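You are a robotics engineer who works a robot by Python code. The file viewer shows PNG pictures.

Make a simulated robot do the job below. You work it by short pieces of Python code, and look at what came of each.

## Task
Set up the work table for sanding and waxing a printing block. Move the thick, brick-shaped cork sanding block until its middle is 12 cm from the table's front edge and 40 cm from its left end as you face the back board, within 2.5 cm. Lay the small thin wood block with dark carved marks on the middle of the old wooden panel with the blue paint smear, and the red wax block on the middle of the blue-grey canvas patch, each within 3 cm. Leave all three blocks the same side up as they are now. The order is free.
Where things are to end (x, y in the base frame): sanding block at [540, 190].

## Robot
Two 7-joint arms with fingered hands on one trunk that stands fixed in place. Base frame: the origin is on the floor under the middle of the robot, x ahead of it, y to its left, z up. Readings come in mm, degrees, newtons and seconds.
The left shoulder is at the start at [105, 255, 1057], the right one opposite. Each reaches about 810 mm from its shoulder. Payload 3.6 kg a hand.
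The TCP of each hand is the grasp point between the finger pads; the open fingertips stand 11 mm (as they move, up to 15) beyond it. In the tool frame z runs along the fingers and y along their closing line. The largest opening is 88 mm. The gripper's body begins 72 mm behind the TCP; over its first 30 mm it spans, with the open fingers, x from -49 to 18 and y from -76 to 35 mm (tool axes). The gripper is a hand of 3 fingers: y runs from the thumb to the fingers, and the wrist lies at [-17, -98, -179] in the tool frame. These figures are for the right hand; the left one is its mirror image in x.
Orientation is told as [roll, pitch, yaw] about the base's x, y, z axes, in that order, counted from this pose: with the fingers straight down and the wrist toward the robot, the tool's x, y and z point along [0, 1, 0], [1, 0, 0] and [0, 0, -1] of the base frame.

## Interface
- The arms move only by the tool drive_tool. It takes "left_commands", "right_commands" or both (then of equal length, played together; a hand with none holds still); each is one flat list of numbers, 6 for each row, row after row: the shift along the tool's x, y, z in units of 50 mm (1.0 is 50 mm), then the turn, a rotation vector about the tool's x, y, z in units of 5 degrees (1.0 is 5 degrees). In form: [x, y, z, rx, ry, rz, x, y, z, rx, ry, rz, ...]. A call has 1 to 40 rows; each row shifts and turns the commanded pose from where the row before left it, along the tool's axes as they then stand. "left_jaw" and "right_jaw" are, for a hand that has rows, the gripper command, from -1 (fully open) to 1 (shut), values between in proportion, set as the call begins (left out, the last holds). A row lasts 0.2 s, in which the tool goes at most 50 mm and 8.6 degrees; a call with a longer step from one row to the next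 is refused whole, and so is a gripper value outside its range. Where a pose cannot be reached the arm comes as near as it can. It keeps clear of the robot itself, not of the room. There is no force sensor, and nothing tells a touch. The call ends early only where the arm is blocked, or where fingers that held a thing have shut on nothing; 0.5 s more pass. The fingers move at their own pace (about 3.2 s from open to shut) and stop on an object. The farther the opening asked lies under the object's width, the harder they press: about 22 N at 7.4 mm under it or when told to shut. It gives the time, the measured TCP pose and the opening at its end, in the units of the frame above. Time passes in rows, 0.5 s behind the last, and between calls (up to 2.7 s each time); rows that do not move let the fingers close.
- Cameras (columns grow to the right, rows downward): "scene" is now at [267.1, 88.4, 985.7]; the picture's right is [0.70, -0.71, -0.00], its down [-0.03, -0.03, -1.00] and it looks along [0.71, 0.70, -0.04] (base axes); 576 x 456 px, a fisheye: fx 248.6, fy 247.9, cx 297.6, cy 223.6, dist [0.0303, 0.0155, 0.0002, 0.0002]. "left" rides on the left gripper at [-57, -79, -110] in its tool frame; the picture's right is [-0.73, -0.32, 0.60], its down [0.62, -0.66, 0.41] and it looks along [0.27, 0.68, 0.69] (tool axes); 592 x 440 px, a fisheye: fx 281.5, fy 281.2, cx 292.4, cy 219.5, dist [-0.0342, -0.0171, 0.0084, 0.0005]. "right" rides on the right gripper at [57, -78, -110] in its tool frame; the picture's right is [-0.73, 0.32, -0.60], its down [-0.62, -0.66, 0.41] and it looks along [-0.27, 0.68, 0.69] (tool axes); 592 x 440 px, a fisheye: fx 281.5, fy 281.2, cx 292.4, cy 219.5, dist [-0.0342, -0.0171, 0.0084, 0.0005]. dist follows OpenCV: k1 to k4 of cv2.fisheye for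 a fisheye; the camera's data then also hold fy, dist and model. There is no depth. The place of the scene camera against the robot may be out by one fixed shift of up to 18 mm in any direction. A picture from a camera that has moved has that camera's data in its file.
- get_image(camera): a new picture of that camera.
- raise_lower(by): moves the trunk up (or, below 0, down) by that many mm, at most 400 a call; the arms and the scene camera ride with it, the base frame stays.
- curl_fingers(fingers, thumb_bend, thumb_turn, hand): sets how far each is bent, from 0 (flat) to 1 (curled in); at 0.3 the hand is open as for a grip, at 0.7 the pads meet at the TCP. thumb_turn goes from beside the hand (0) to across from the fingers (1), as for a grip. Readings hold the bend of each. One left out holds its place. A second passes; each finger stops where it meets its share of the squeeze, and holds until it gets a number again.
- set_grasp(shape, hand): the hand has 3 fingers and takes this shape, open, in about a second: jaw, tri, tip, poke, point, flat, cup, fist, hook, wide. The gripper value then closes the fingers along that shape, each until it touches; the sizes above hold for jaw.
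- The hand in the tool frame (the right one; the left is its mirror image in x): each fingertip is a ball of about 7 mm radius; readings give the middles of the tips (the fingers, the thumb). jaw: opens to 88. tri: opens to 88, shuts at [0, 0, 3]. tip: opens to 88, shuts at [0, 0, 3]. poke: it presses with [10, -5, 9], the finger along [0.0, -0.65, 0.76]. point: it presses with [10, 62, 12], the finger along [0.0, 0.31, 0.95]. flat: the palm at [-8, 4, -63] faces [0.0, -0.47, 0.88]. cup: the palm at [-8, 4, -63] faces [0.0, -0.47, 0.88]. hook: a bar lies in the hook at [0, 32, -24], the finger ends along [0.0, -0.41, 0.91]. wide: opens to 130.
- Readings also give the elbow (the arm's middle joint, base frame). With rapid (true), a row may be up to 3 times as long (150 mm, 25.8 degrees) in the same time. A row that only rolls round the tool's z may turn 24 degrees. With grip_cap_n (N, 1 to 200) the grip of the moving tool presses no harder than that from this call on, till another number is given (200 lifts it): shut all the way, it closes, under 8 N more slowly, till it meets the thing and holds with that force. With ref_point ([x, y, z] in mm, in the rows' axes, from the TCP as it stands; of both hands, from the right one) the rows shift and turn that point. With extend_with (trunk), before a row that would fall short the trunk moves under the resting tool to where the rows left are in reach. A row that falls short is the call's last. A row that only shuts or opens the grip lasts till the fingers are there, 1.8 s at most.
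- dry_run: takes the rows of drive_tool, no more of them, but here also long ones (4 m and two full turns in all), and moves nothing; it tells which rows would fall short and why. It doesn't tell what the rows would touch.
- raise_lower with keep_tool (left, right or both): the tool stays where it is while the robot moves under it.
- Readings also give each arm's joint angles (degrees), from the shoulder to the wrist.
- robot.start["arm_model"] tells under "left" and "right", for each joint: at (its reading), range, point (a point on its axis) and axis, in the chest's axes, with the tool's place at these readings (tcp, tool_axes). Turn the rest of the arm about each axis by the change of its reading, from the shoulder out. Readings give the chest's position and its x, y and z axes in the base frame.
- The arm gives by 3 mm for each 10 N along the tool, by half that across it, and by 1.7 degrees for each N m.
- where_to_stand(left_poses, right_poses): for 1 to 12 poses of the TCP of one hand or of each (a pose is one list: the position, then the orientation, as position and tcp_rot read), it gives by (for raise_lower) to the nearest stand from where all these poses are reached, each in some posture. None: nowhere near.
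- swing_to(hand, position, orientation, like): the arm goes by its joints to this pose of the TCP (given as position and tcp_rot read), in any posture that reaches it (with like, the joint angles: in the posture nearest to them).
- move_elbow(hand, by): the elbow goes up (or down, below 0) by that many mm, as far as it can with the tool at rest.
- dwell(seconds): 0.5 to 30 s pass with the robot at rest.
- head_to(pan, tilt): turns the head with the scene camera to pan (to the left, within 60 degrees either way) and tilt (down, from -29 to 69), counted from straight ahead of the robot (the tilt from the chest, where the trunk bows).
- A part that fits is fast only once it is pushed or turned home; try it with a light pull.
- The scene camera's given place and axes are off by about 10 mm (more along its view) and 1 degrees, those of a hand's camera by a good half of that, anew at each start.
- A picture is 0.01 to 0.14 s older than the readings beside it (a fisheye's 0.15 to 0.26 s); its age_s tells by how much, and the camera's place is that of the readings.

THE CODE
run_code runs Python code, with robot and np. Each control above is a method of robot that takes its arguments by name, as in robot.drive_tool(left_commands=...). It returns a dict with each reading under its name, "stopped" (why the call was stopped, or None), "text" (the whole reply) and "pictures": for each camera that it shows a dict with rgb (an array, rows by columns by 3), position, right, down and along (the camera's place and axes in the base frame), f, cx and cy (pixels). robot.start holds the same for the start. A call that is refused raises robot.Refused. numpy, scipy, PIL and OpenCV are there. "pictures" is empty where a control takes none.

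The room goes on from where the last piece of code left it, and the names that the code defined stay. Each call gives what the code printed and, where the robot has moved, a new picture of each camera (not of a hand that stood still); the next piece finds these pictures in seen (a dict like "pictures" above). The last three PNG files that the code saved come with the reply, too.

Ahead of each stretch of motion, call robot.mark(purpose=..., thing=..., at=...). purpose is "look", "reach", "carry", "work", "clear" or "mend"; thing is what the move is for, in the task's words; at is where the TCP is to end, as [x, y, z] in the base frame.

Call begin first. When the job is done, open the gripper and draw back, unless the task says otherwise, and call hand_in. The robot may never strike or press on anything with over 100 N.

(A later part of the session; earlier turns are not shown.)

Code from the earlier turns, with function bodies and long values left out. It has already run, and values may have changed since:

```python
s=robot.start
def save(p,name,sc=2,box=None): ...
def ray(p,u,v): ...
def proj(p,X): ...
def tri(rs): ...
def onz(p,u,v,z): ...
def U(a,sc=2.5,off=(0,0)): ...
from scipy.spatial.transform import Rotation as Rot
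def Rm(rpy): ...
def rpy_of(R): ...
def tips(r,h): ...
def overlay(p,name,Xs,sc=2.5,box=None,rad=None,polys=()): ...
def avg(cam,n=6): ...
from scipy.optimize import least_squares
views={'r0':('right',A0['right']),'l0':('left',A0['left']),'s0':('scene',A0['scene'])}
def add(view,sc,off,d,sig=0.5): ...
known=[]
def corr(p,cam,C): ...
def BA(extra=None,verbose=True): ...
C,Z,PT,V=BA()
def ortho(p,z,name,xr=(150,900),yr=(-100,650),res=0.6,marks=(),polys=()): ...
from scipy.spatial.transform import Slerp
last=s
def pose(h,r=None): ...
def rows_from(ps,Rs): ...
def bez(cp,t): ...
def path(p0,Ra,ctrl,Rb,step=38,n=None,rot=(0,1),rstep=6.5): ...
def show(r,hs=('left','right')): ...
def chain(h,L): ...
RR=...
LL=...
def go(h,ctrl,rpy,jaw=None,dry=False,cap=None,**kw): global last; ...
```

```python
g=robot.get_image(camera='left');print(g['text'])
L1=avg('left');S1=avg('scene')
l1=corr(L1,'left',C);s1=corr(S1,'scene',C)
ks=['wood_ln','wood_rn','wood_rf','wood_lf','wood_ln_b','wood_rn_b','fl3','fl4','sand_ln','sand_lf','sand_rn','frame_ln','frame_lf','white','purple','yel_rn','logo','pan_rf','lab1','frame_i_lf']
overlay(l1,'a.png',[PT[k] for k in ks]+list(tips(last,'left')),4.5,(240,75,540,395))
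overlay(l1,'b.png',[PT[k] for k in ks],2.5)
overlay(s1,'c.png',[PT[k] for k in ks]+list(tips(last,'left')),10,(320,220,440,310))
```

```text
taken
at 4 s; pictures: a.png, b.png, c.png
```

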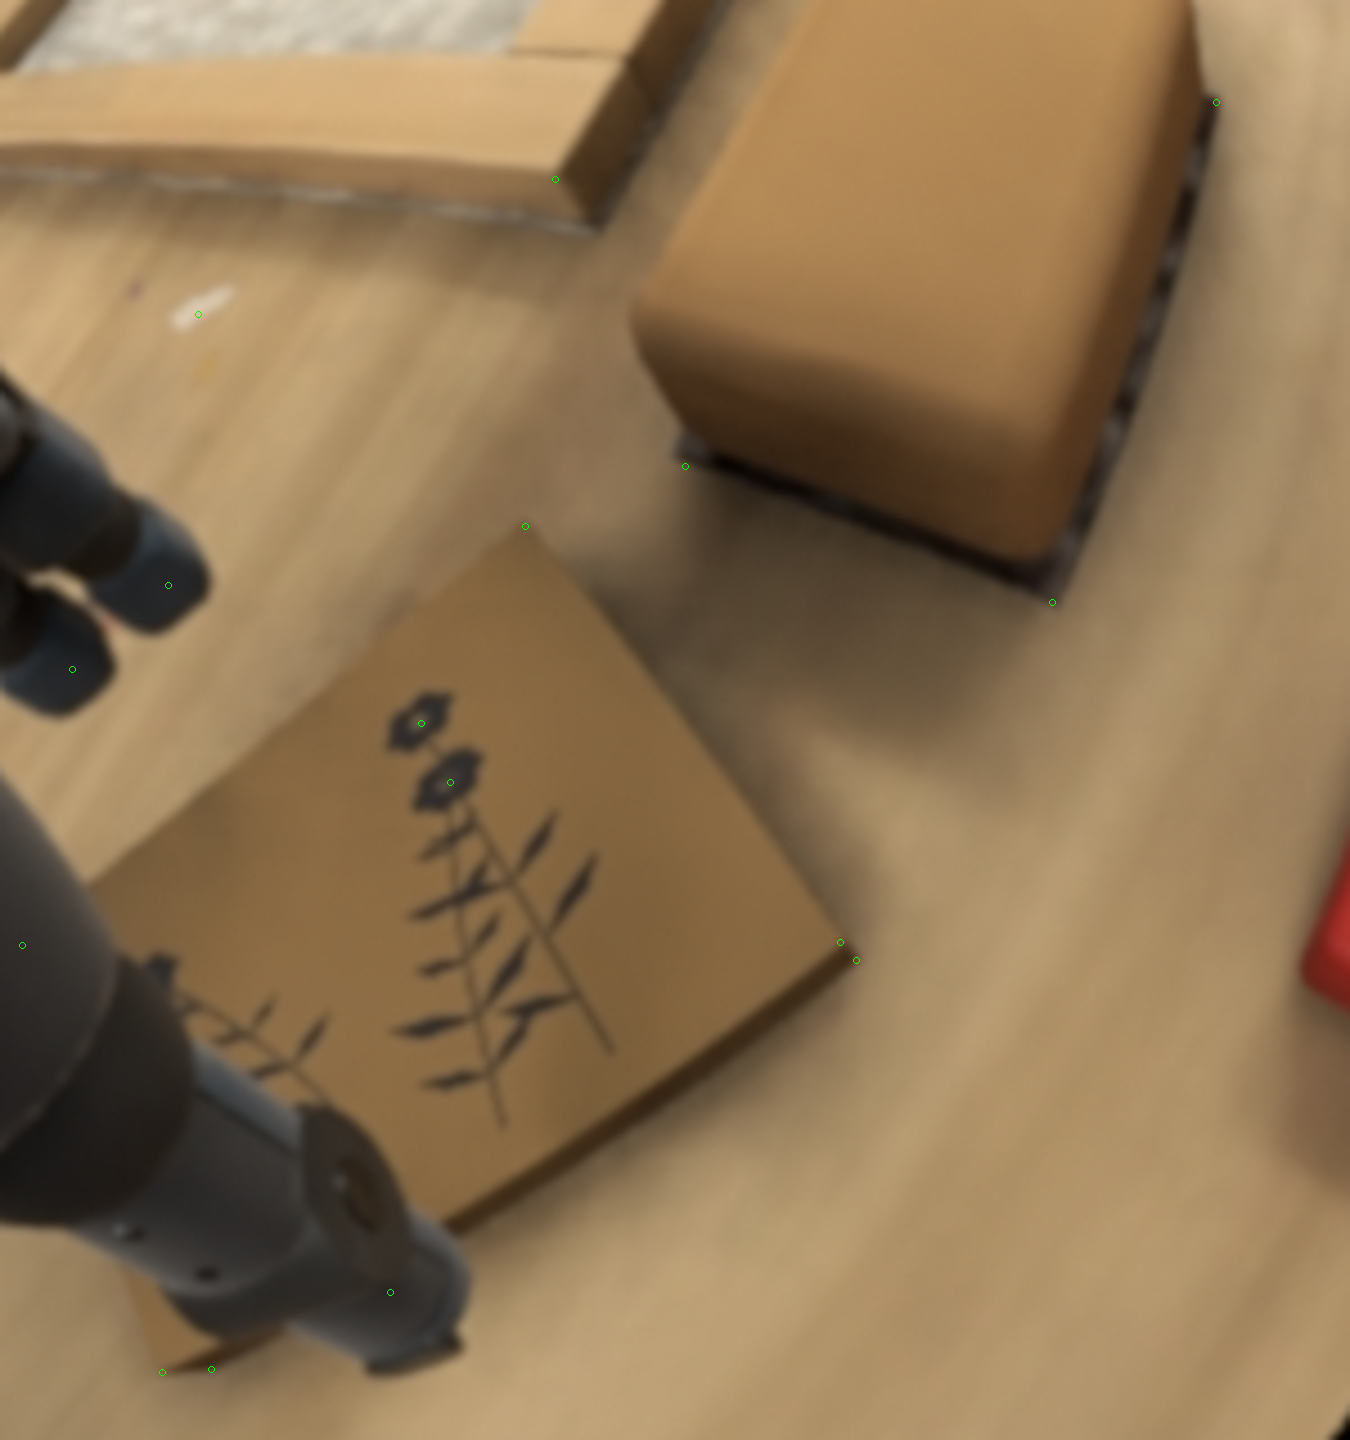

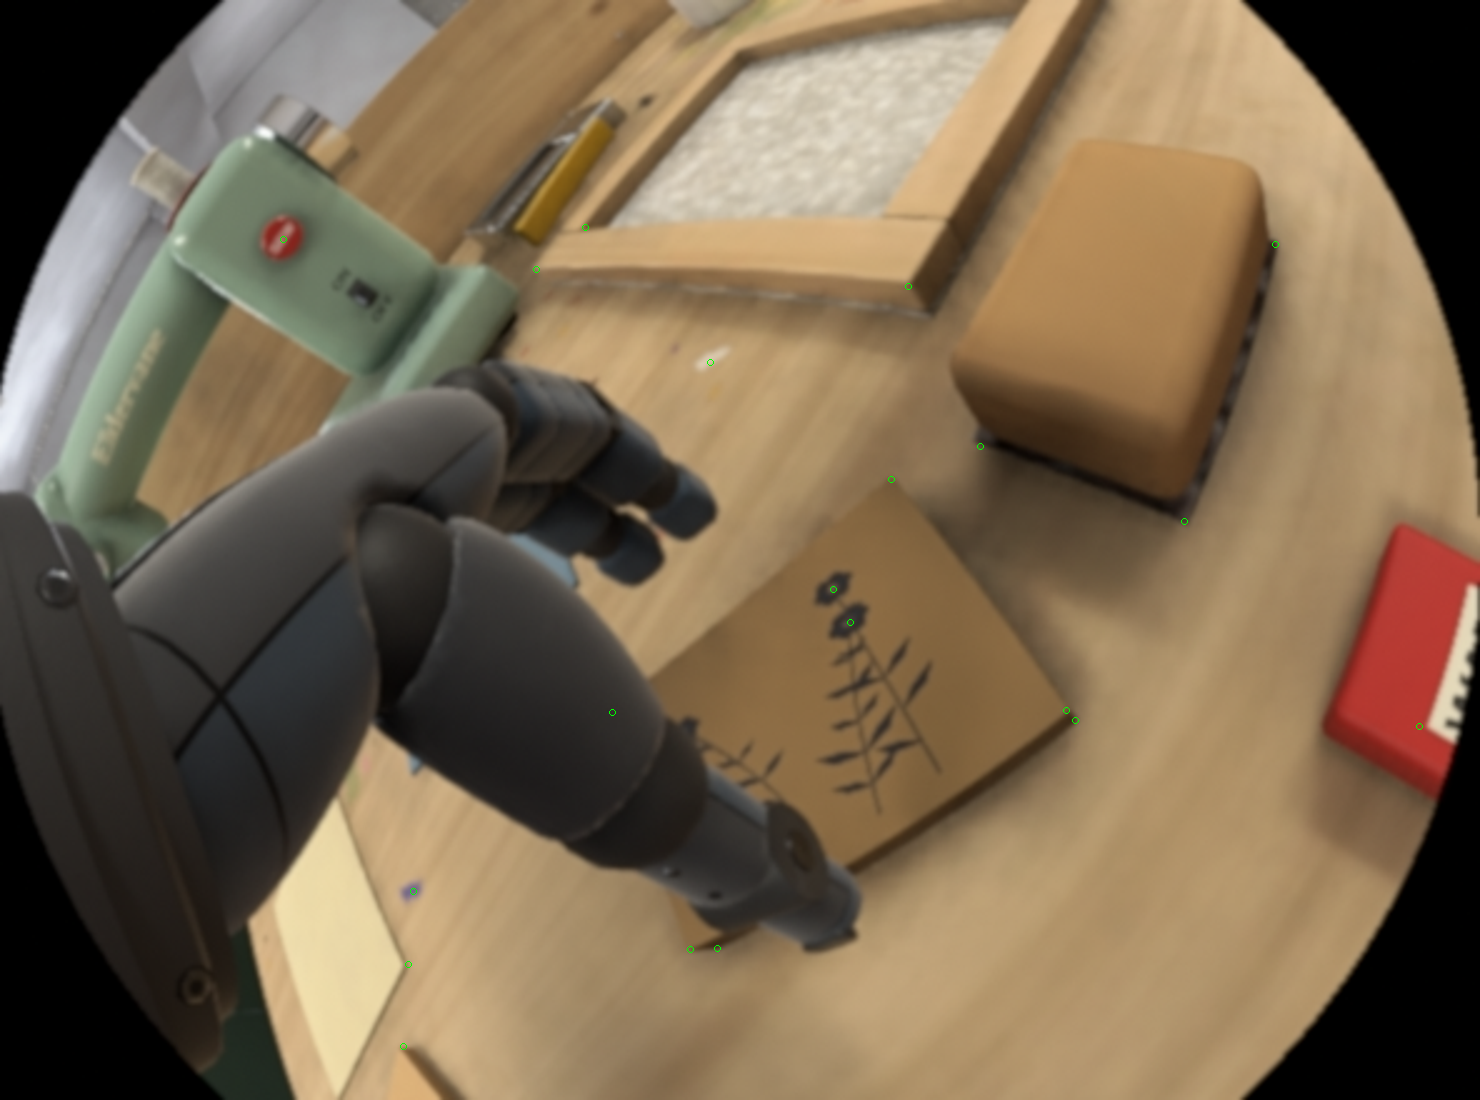

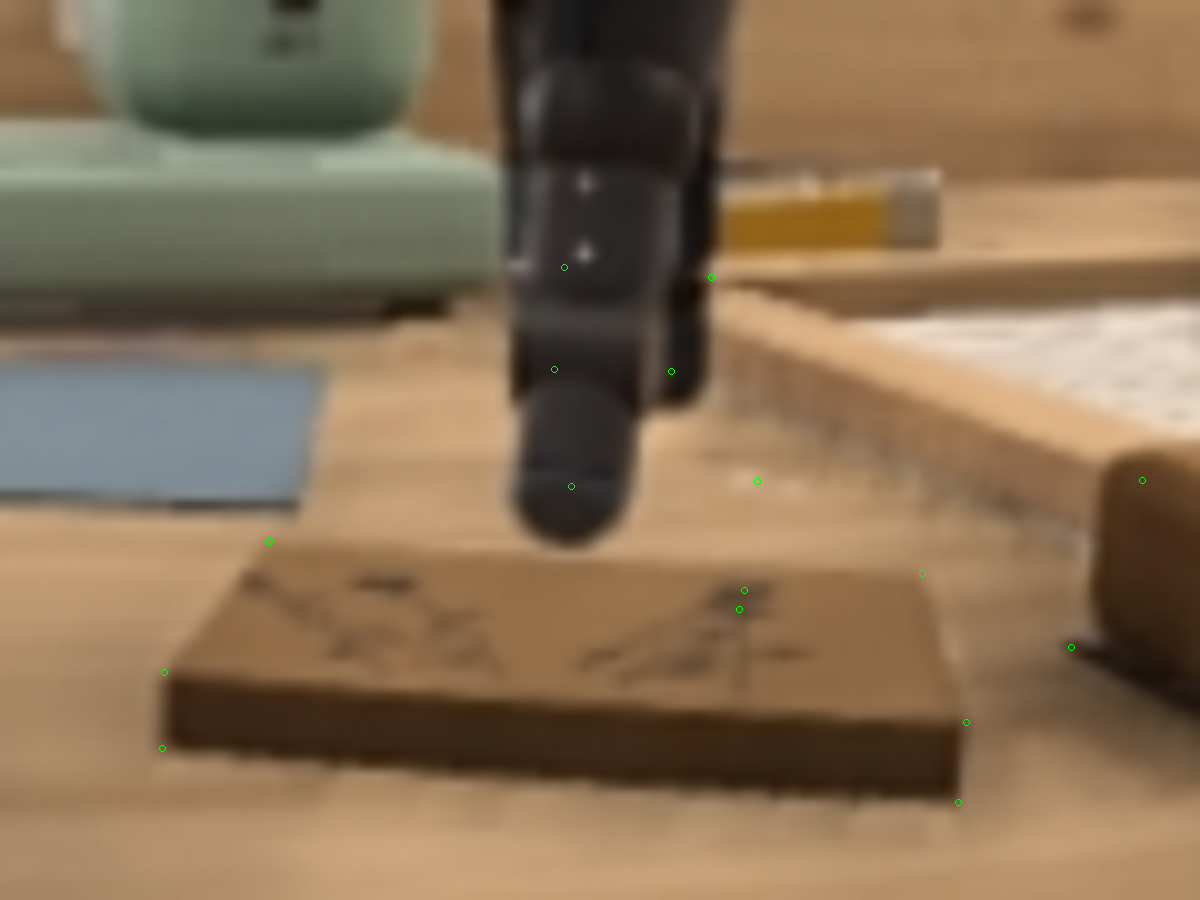

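```python
views['l1']=('left',L1);views['s1']=('scene',S1)
add('l1',4.5,(240,75),dict(wood_rf=(524,523),wood_rn=(843,944),wood_rn_b=(858,960),wood_ln=(161,1373),fl3=(420,721),fl4=(447,780),white=(203,307),frame_ln=(555,174),sand_lf=(672,458),sand_ln=(1058,602),sand_rn=(1221,98)),0.6)
add('l1',2.5,(0,0),dict(logo=(282,238),purple=(412,890),yel_rn=(406,965),pan_rf=(403,1045),frame_i_lf=(589,228),frame_i_rf=(739,51),knot=(646,101),lab1=(1427,732)),0.8)
add('s1',10,(320,220),dict(wood_ln=(165,671),wood_ln_b=(163,748),wood_rn=(964,720),wood_rn_b=(958,801),can_rn=(300,503),can_rf=(329,367),wood_rf=(922,570),wood_lf=(270,540)),0.6)
t1=tips(last,'left')
known.append((t1[2],'s1',np.array(U((570,486),10,(320,220))),0.5))
known.append((t1[0],'s1',np.array(U((664,366),10,(320,220))),0.8))
C,Z,PT,V=BA();ZT=Z['table']
p,R=pose('left')
for k in ('ln','rn','rf','lf'): print(k,PT['wood_'+k],R.T@(PT['wood_'+k]-p))
wc=np.mean([PT['wood_'+k] for k in ('ln','rn','rf','lf')],0);print(wc)
print(L1['position'],seen['left']['position'],p+R@np.array([-57,-79,-110]))
```

```text
cost 38.86610616270917 420 200
right [-0.57, -7.15, -3.14, -0.0, -0.19, -0.07]
left [-0.11, -0.44, -2.19, 0.12, 0.68, 0.59]
scene [2.16, 3.9, -14.85, -0.13, 0.8, -0.02]
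shift [-2.82, -8.47, -6.25]
{'table': 862.8, 'can': 864.5, 'yel': 863.4, 'pan': 869.5, 'wood': 874.1, 'lab': 883.2, 'sand': 863.5, 'frame': 880.0} sd 0.6865202088778529
 res sand_lf r0 [-0.3 -1.1]
 res white s0 [1.6 0.3]
 kn s0 [-1.4 -0.1]; kn s0 [-1.3  0.3]; kn s0 [-0.   0.5]; kn s0 [ 0.9 -1.3]; kn s0 [ 1.5 -1.3]; kn r0 [-0.8 -0.2]; kn r0 [-1.1 -0.6]; kn r0 [ 1.4 -1.2]; kn l0 [ 0.5 -0.2]; kn l0 [ 0.7 -0.1]; kn l0 [-4.1 -1.3]; kn s1 [-0.1 -0. ]; kn s1 [0.5 0.5];
ln [531.8 257.6 874.1] [ 55.6 -37.6  32.7]
rn [573.4 156.4 874.1] [-53.7 -37.3  33.1]
rf [646.8 186.8 874.2] [-53.4  42.1  33. ]
lf [605.1 287.3 874.1] [55.4 41.5 32.7]
[589.3 222.  874.1]
[ 536.7  138.6 1016.7] [ 536.7  138.6 1016.7] [ 535.8  138.1 1017.2]
at 4 s; pictures: none, as the robot has not moved
```

```python
def tilt(yaw,rx): return rpy_of(Rm([0,0,yaw])@Rot.from_euler('x',rx,degrees=True).as_matrix())
r=go('left',[[588.8,221.8,895],[588.8,221.8,874.8]],tilt(22.4,-1.3),n=5,rot=(0,.6))
L2=avg('left');S2=avg('scene')
overlay(corr(L2,'left',C),'a.png',[PT[k] for k in ks]+list(tips(last,'left')),4.5,(200,130,500,420))
overlay(corr(S2,'scene',C),'c.png',[PT[k] for k in ks]+list(tips(last,'left')),10,(320,230,440,320))
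```

```text
5 rows: every row is in reach
t 4.9 stopped None
left {'position': [589.6, 220.8, 876.0], 'tcp_rot': [0.0, -1.5, 22.5], 'gripper_width': 87.6, 'fingertips': [[-10.1, 50.6, 2.7], [9.6, 51.4, 3.1], [0.3, -51.0, 0.3]], 'joint angles': [-49.4, 142.7, 54.2, 112.2, 63.2, -69.8, 103.7], 'elbow': [342.9, 424.3, 1164.8], 'bend': [0.3, 0.3, 0.97]}
chest [89.5, -0.5, 1060.1]
at 5 s; pictures: scene, left, a.png, c.png
```

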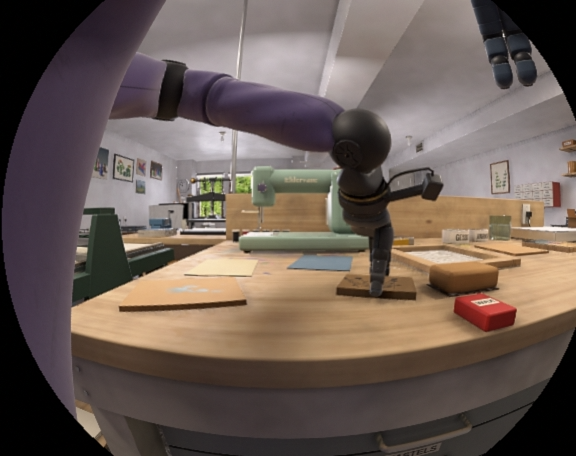

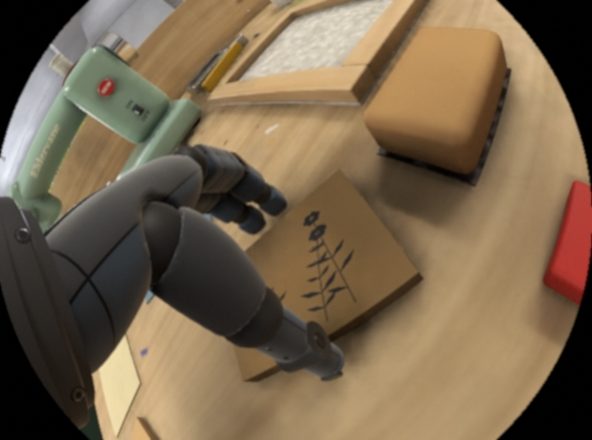

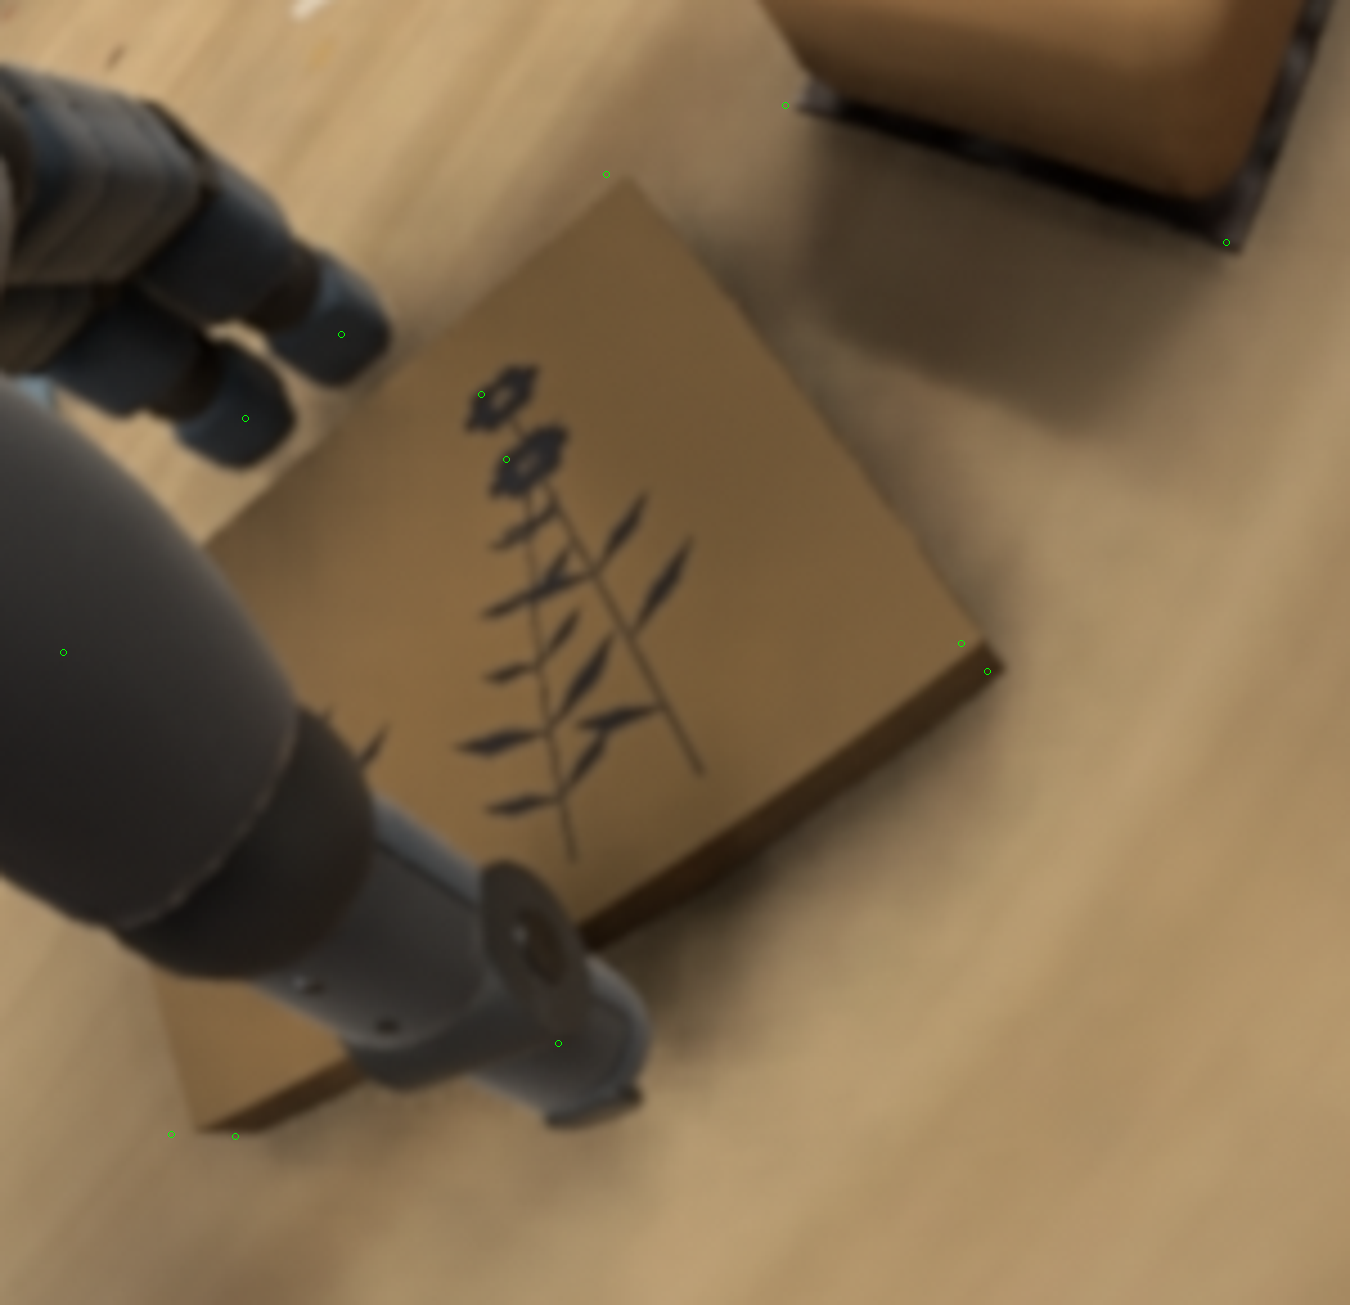

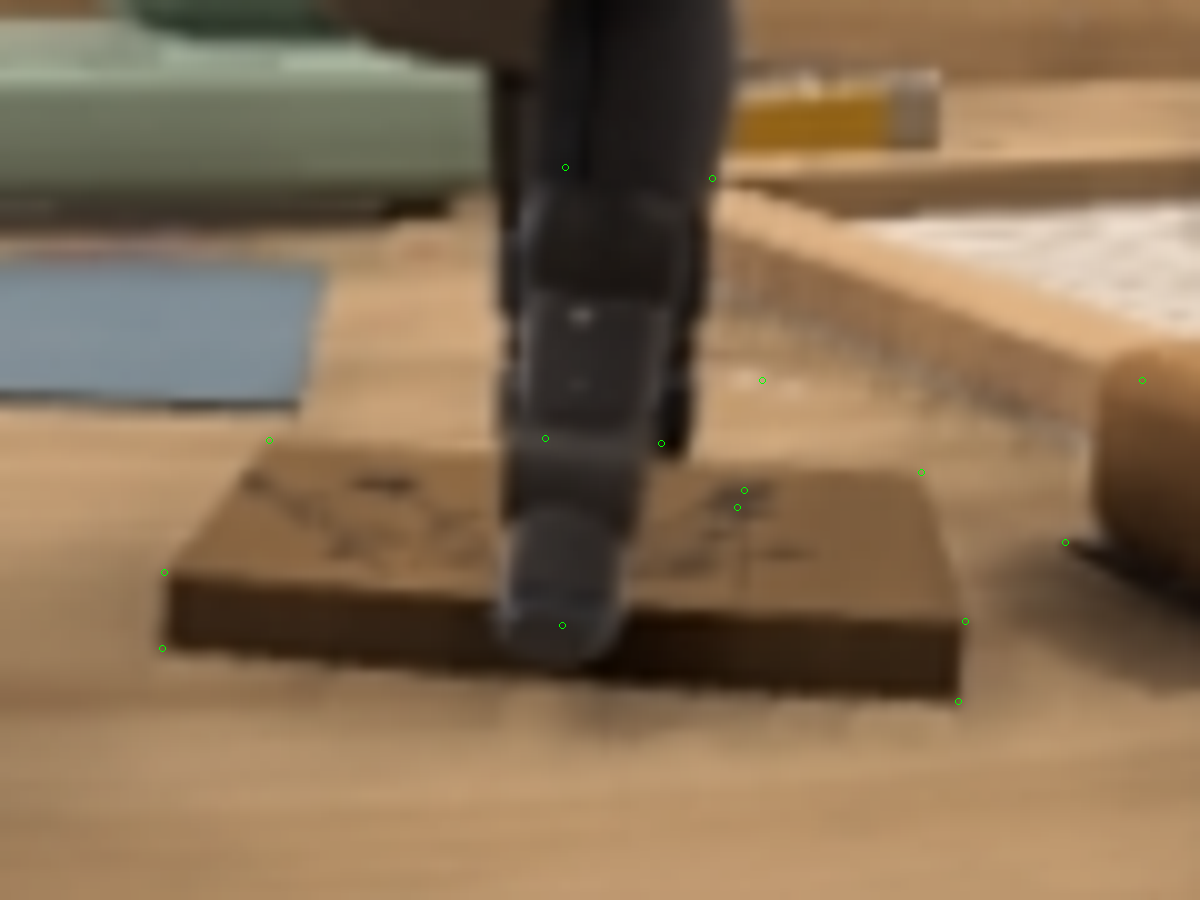

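```python
def tipheight(p,X,uv):
    o,d=ray(p,*uv);t=((X-o)[:2]@d[:2])/(d[:2]@d[:2]);return o+t*d
t2=tips(last,'left')
print('thumb bottom before',tipheight(V['s1'],t1[2],U((570,548),10,(320,220))),t1[2])
print('thumb bottom now',tipheight(V['s1'],t2[2],U((558,664),10,(320,230))),t2[2])
def pnp(p,cam,d,sc,off):
    q0=corr(p,cam,C)
    def mk(w):
        q=dict(q0);q['position']=q0['position']+w[:3];Rr=Rot.from_rotvec(np.radians(w[3:])).as_matrix()
        for k in ('right','down','along'): q[k]=Rr@q0[k]
        return q
    f=lambda w:np.r_[np.concatenate([(proj(mk(w),PT[n])[0]-U(a,sc,off))/.6 for n,a in d.items()]),w/[1.5,1.5,1.5,.2,.2,.2]]
    so=least_squares(f,np.zeros(6));print('cam corr',np.round(so.x,2).tolist(),'cost',round(so.cost,1));return mk(so.x)
q=pnp(L2,'left',dict(wood_rf=(624,175),wood_rn=(984,640),wood_rn_b=(1008,668),wood_ln=(196,1130),wood_ln_b=(258,1133),fl3=(502,398),fl4=(529,461),sand_ln=(1243,252),sand_lf=(792,108)),4.5,(200,130))
print('cam move',q['position']-V['l1']['position'],'by readings',L2['position']-L1['position'],'l1 corr',V['l1']['position']-corr(L1,'left',C)['position'])
```

```text
thumb bottom before [540.5 201.  898.6] [540.3 201.4 906.7]
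thumb bottom now [542.3 201.7 868.9] [542.4 201.6 874.4]
cam corr [-0.14, 1.58, 2.62, -0.01, 0.14, -0.02] cost 13.9
cam move [ -1.   -0.4 -30.6] by readings [ -0.7  -1.9 -33.4] l1 corr [ 0.1  0.  -0.2]
at 5 s; pictures: none, as the robot has not moved
```

```python
p,R=pose('left')
d=R.T@np.array([-0.4,-0.2,-3.2])/50
last=robot.drive_tool(left_commands=[*d,0,0,0]);show(last,('left',))
S3=avg('scene',3)
last=robot.drive_tool(left_commands=[0]*6,left_jaw=1,grip_cap_n=15);show(last,('left',))
L4=avg('left');S4=avg('scene')
overlay(corr(S3,'scene',C),'b.png',[PT[k] for k in ks],10,(320,250,440,320))
overlay(corr(L4,'left',C),'a.png',[PT[k] for k in ks]+list(tips(last,'left')),4,(200,130,500,420))
overlay(corr(S4,'scene',C),'c.png',[PT[k] for k in ks]+list(tips(last,'left')),10,(320,250,440,320))
```

```text
t 5.4 stopped None
left {'position': [588.5, 221.4, 872.8], 'tcp_rot': [0.0, -1.5, 22.5], 'gripper_width': 87.6, 'fingertips': [[-10.1, 50.6, 2.7], [9.6, 51.4, 3.1], [0.3, -51.0, 0.3]], 'joint angles': [-49.7, 142.7, 54.0, 112.4, 62.7, -69.7, 104.2], 'elbow': [344.8, 429.4, 1162.4], 'bend': [0.3, 0.3, 0.97]}
chest [89.6, -0.5, 1060.1]
t 6.7 stopped None
left {'position': [588.5, 221.4, 873.0], 'tcp_rot': [0.0, -1.5, 22.5], 'gripper_width': 76.6, 'fingertips': [[-10.3, 45.8, 4.6], [9.9, 46.7, 3.6], [-0.1, -45.3, 3.3]], 'joint angles': [-49.7, 142.7, 54.0, 112.4, 62.7, -69.7, 104.2], 'elbow': [344.8, 429.4, 1162.4], 'bend': [0.35, 0.36, 0.98]}
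chest [89.5, -0.5, 1060.2]
at 7 s; pictures: scene, left, b.png, a.png, c.png
```

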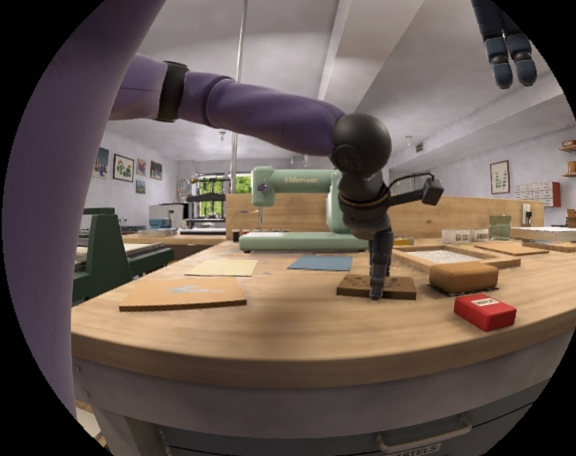

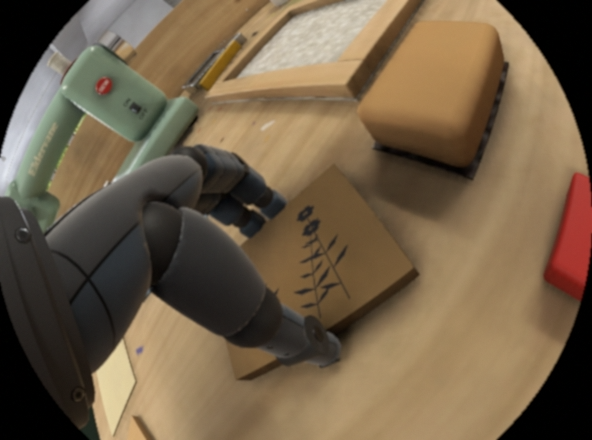

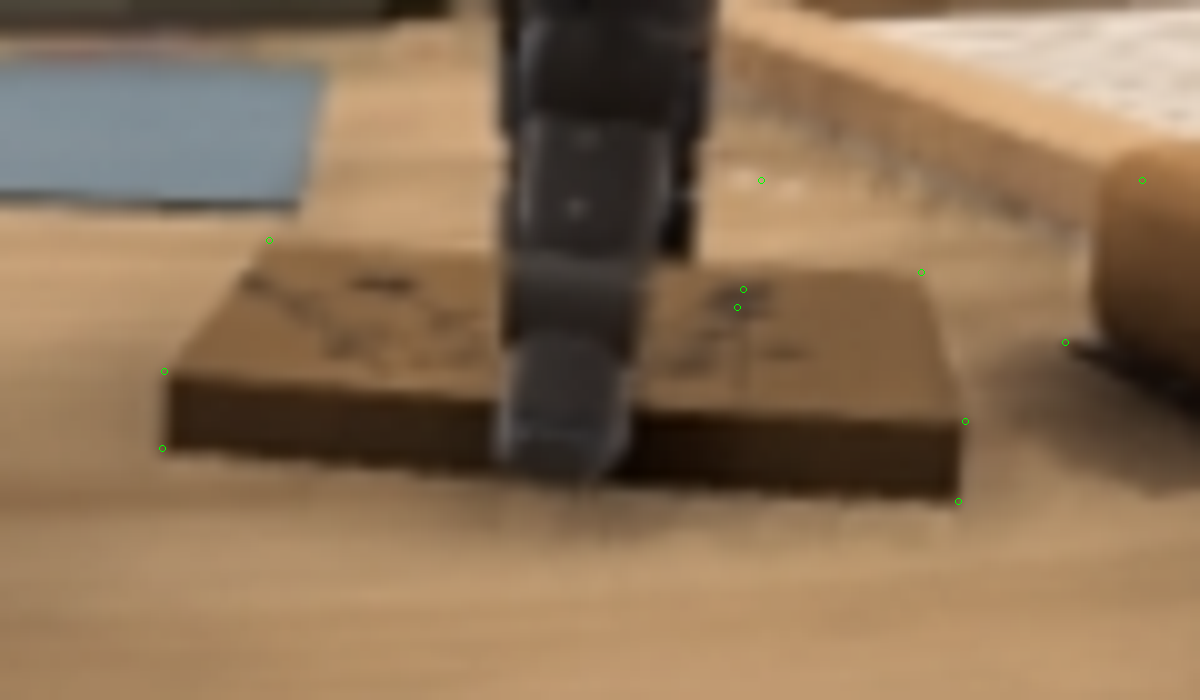

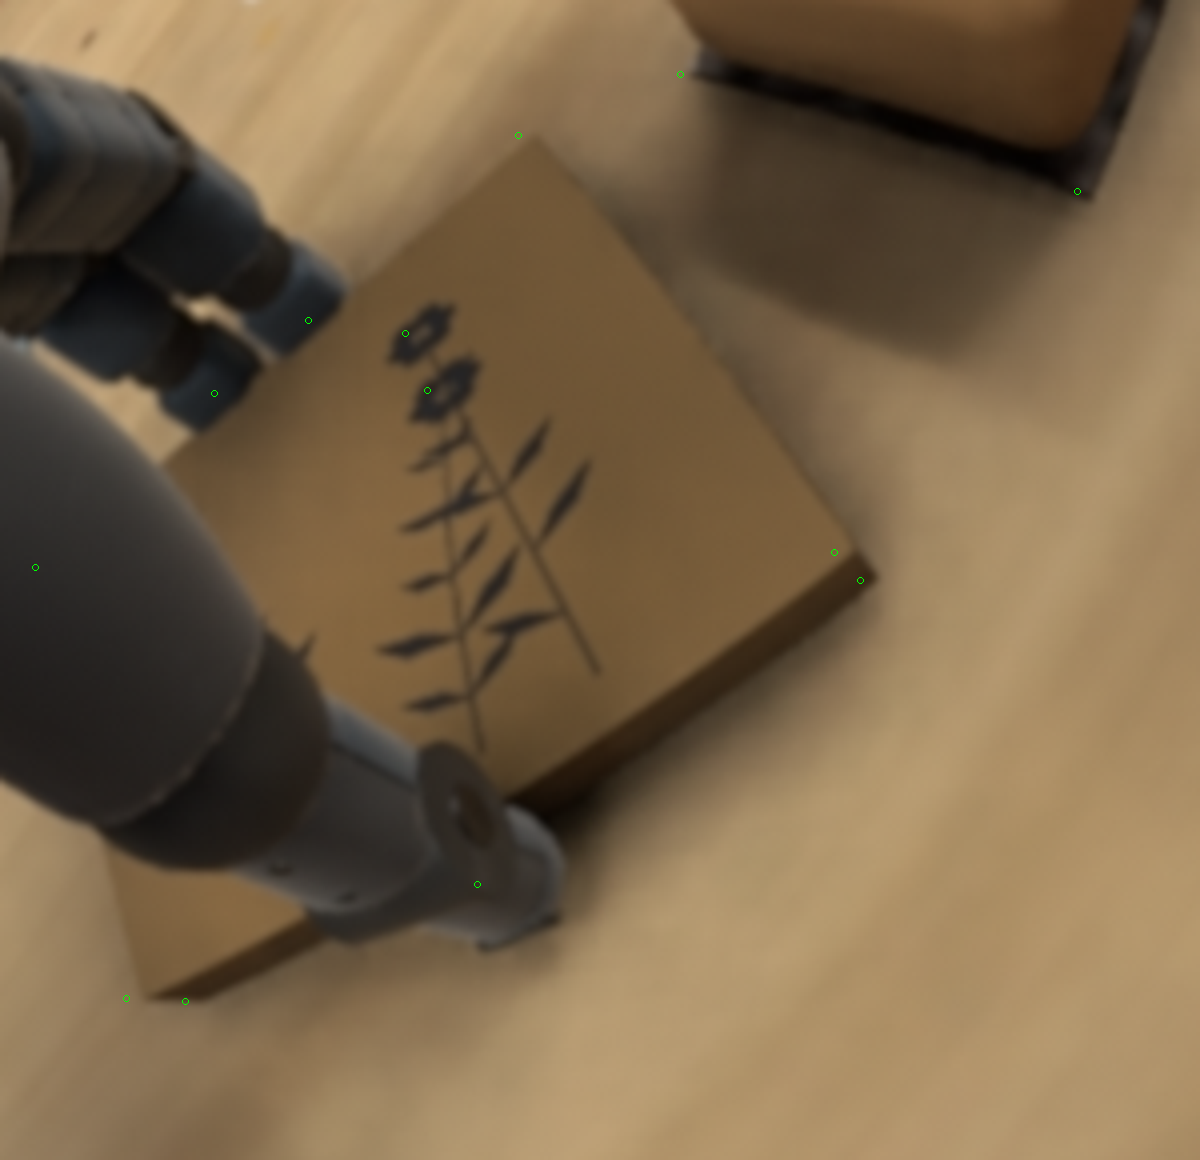

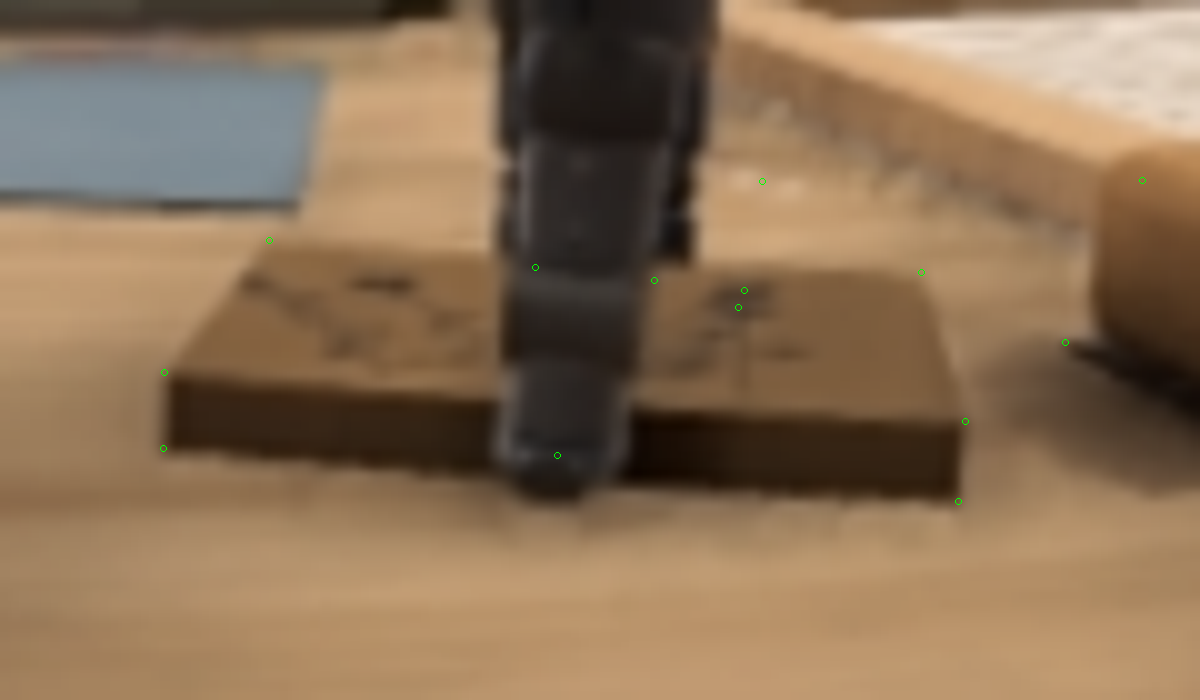

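```python
pc=np.mean([PT['pan_'+k] for k in ('ln','rn','rf','lf')],0);print(pc)
robot.mark(purpose='carry',thing='small thin wood block with dark carved marks',at=[374,402,880])
r=go('left',[[588.5,221.4,935],[560,260,935],[374,402,945],[374,402,895]],tilt(-24.4,-1.5),rot=(.08,.85),step=30)
if r:
    L5=avg('left');S5=avg('scene')
    pan=[PT['pan_'+k] for k in ('ln','rn','rf','lf')]
    overlay(corr(S5,'scene',C),'c.png',[pc]+list(tips(last,'left')),8,(105,220,265,325),polys=[pan])
    overlay(corr(L5,'left',C),'a.png',[pc]+list(tips(last,'left')),2.5,polys=[pan])
```

```text
[374.6 402.1 869.5]
15 rows: every row is in reach
t 10.1 stopped None
left {'position': [373.7, 400.4, 894.3], 'tcp_rot': [-0.1, -1.5, -24.2], 'gripper_width': 76.6, 'fingertips': [[-10.3, 45.8, 4.6], [9.9, 46.7, 3.6], [-0.1, -45.3, 3.3]], 'joint angles': [-27.1, 62.0, 58.7, 137.9, 85.5, -77.1, 1.0], 'elbow': [36.0, 543.6, 950.7], 'bend': [0.35, 0.36, 0.98]}
chest [89.3, 1.1, 1059.6]
at 10 s; pictures: scene, left, c.png, a.png
```

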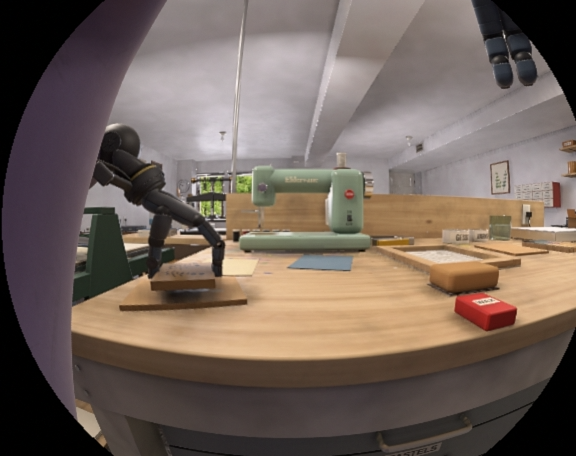

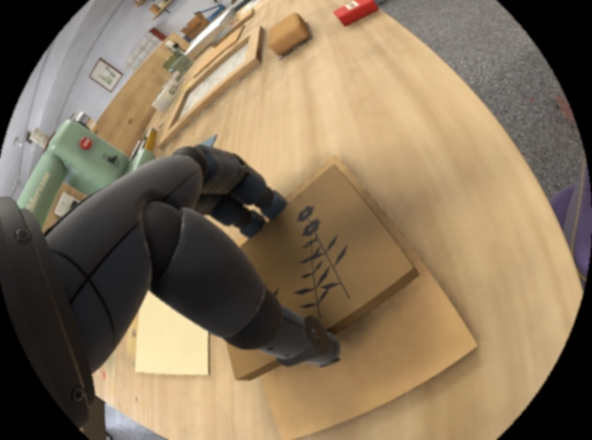

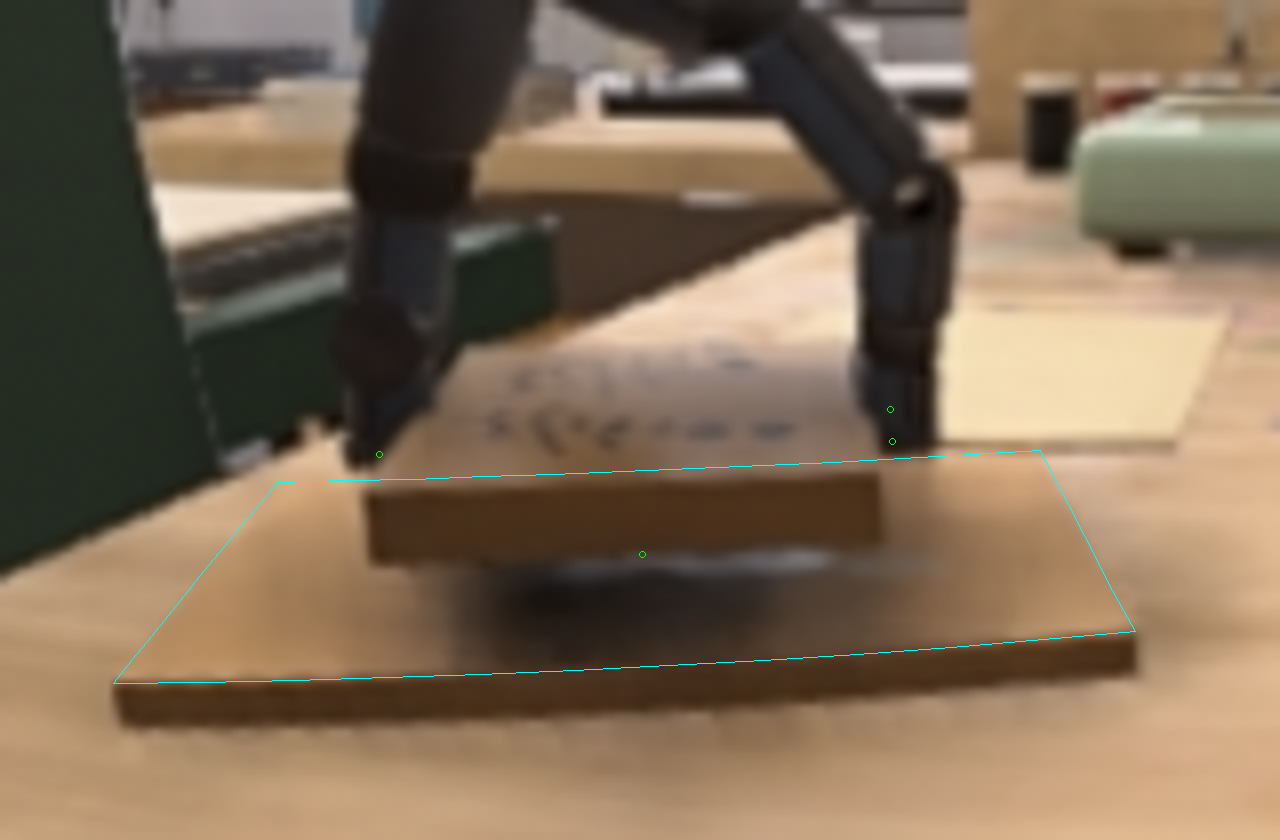

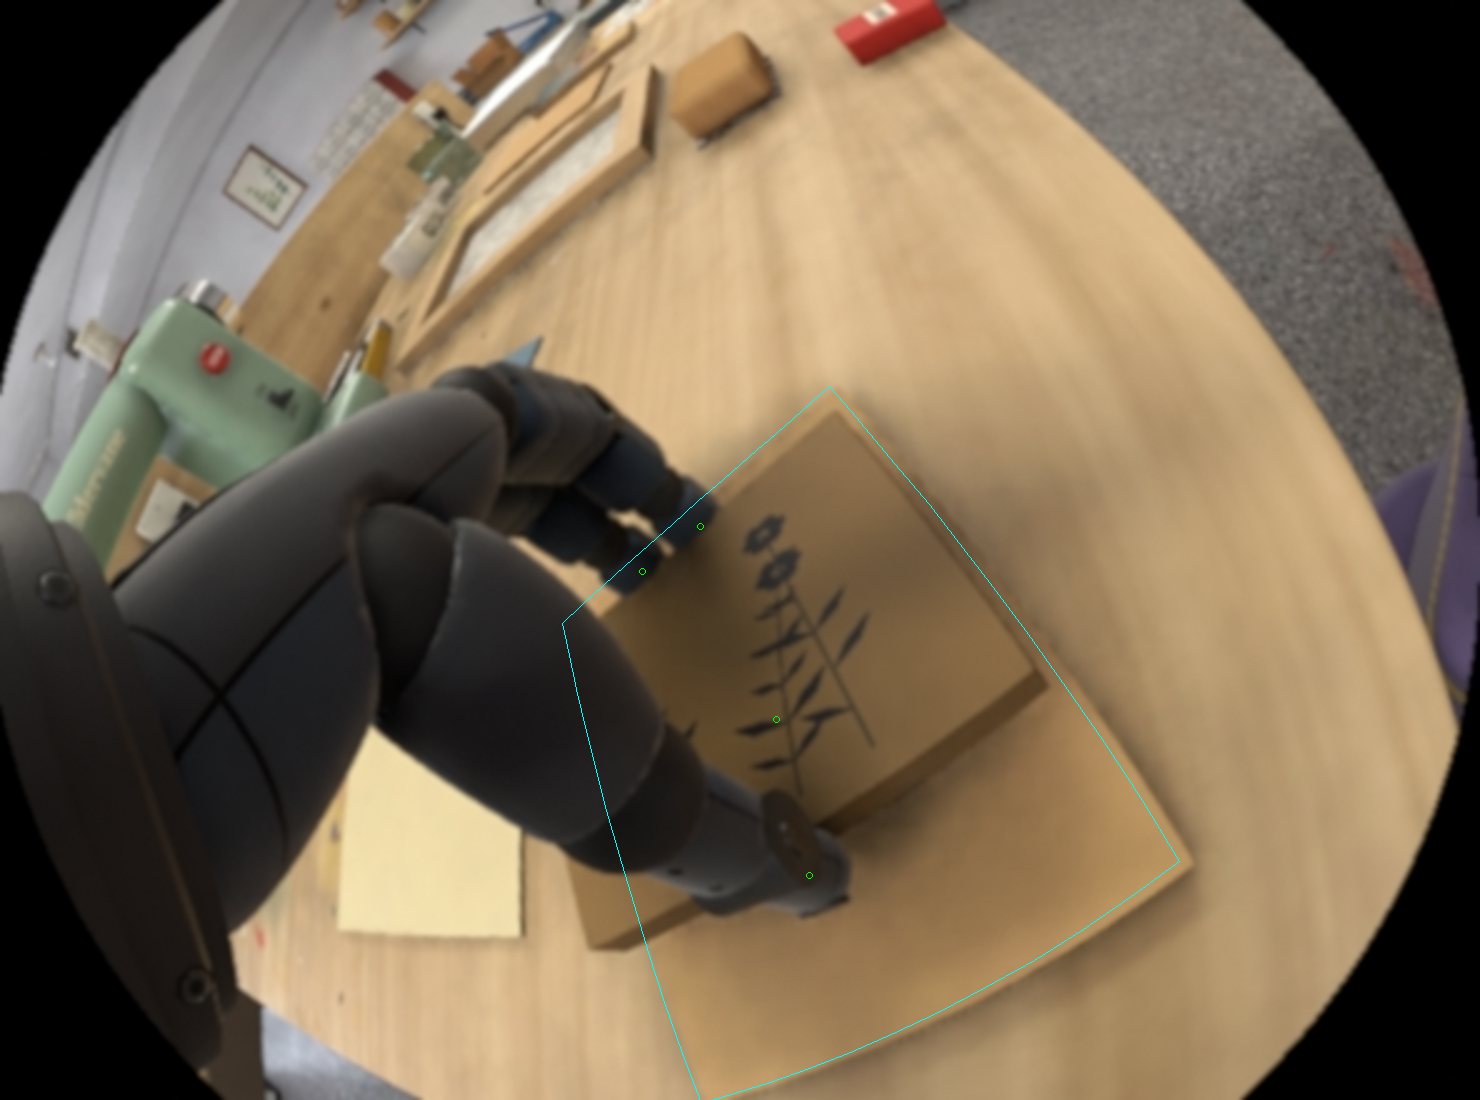

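```python
r=go('left',[[374.2,401.0,879.5]],tilt(-24.4,-1.5),n=3)
S6=avg('scene',3)
overlay(corr(S6,'scene',C),'b.png',[pc],8,(105,240,265,325))
if r and not r['stopped']:
    robot.mark(purpose='clear',thing='small thin wood block with dark carved marks',at=[374,401,880])
    last=robot.drive_tool(left_commands=[0]*6,left_jaw=-1);show(last,('left',))
    S6=avg('scene',3)
    overlay(corr(S6,'scene',C),'c.png',[pc],8,(105,240,265,325))
```

```text
3 rows: every row is in reach
t 11.0 stopped None
left {'position': [373.8, 400.1, 880.4], 'tcp_rot': [-0.1, -1.5, -24.2], 'gripper_width': 76.6, 'fingertips': [[-10.3, 45.8, 4.6], [9.9, 46.7, 3.6], [-0.1, -45.3, 3.3]], 'joint angles': [-28.0, 60.4, 56.7, 137.9, 83.4, -75.4, -0.3], 'elbow': [31.7, 541.3, 944.9], 'bend': [0.35, 0.36, 0.98]}
chest [89.2, 1.1, 1059.6]
t 12.5 stopped None
left {'position': [374.1, 401.4, 879.8], 'tcp_rot': [-0.1, -1.5, -24.2], 'gripper_width': 87.9, 'fingertips': [[-10.0, 50.7, 3.5], [10.7, 51.6, 4.3], [0.6, -52.3, 1.2]], 'joint angles': [-28.0, 60.5, 56.6, 137.9, 83.3, -75.3, -0.4], 'elbow': [31.7, 541.3, 944.9], 'bend': [0.3, 0.3, 0.97]}
chest [89.3, 1.0, 1059.6]
at 13 s; pictures: scene, left, b.png, c.png
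```

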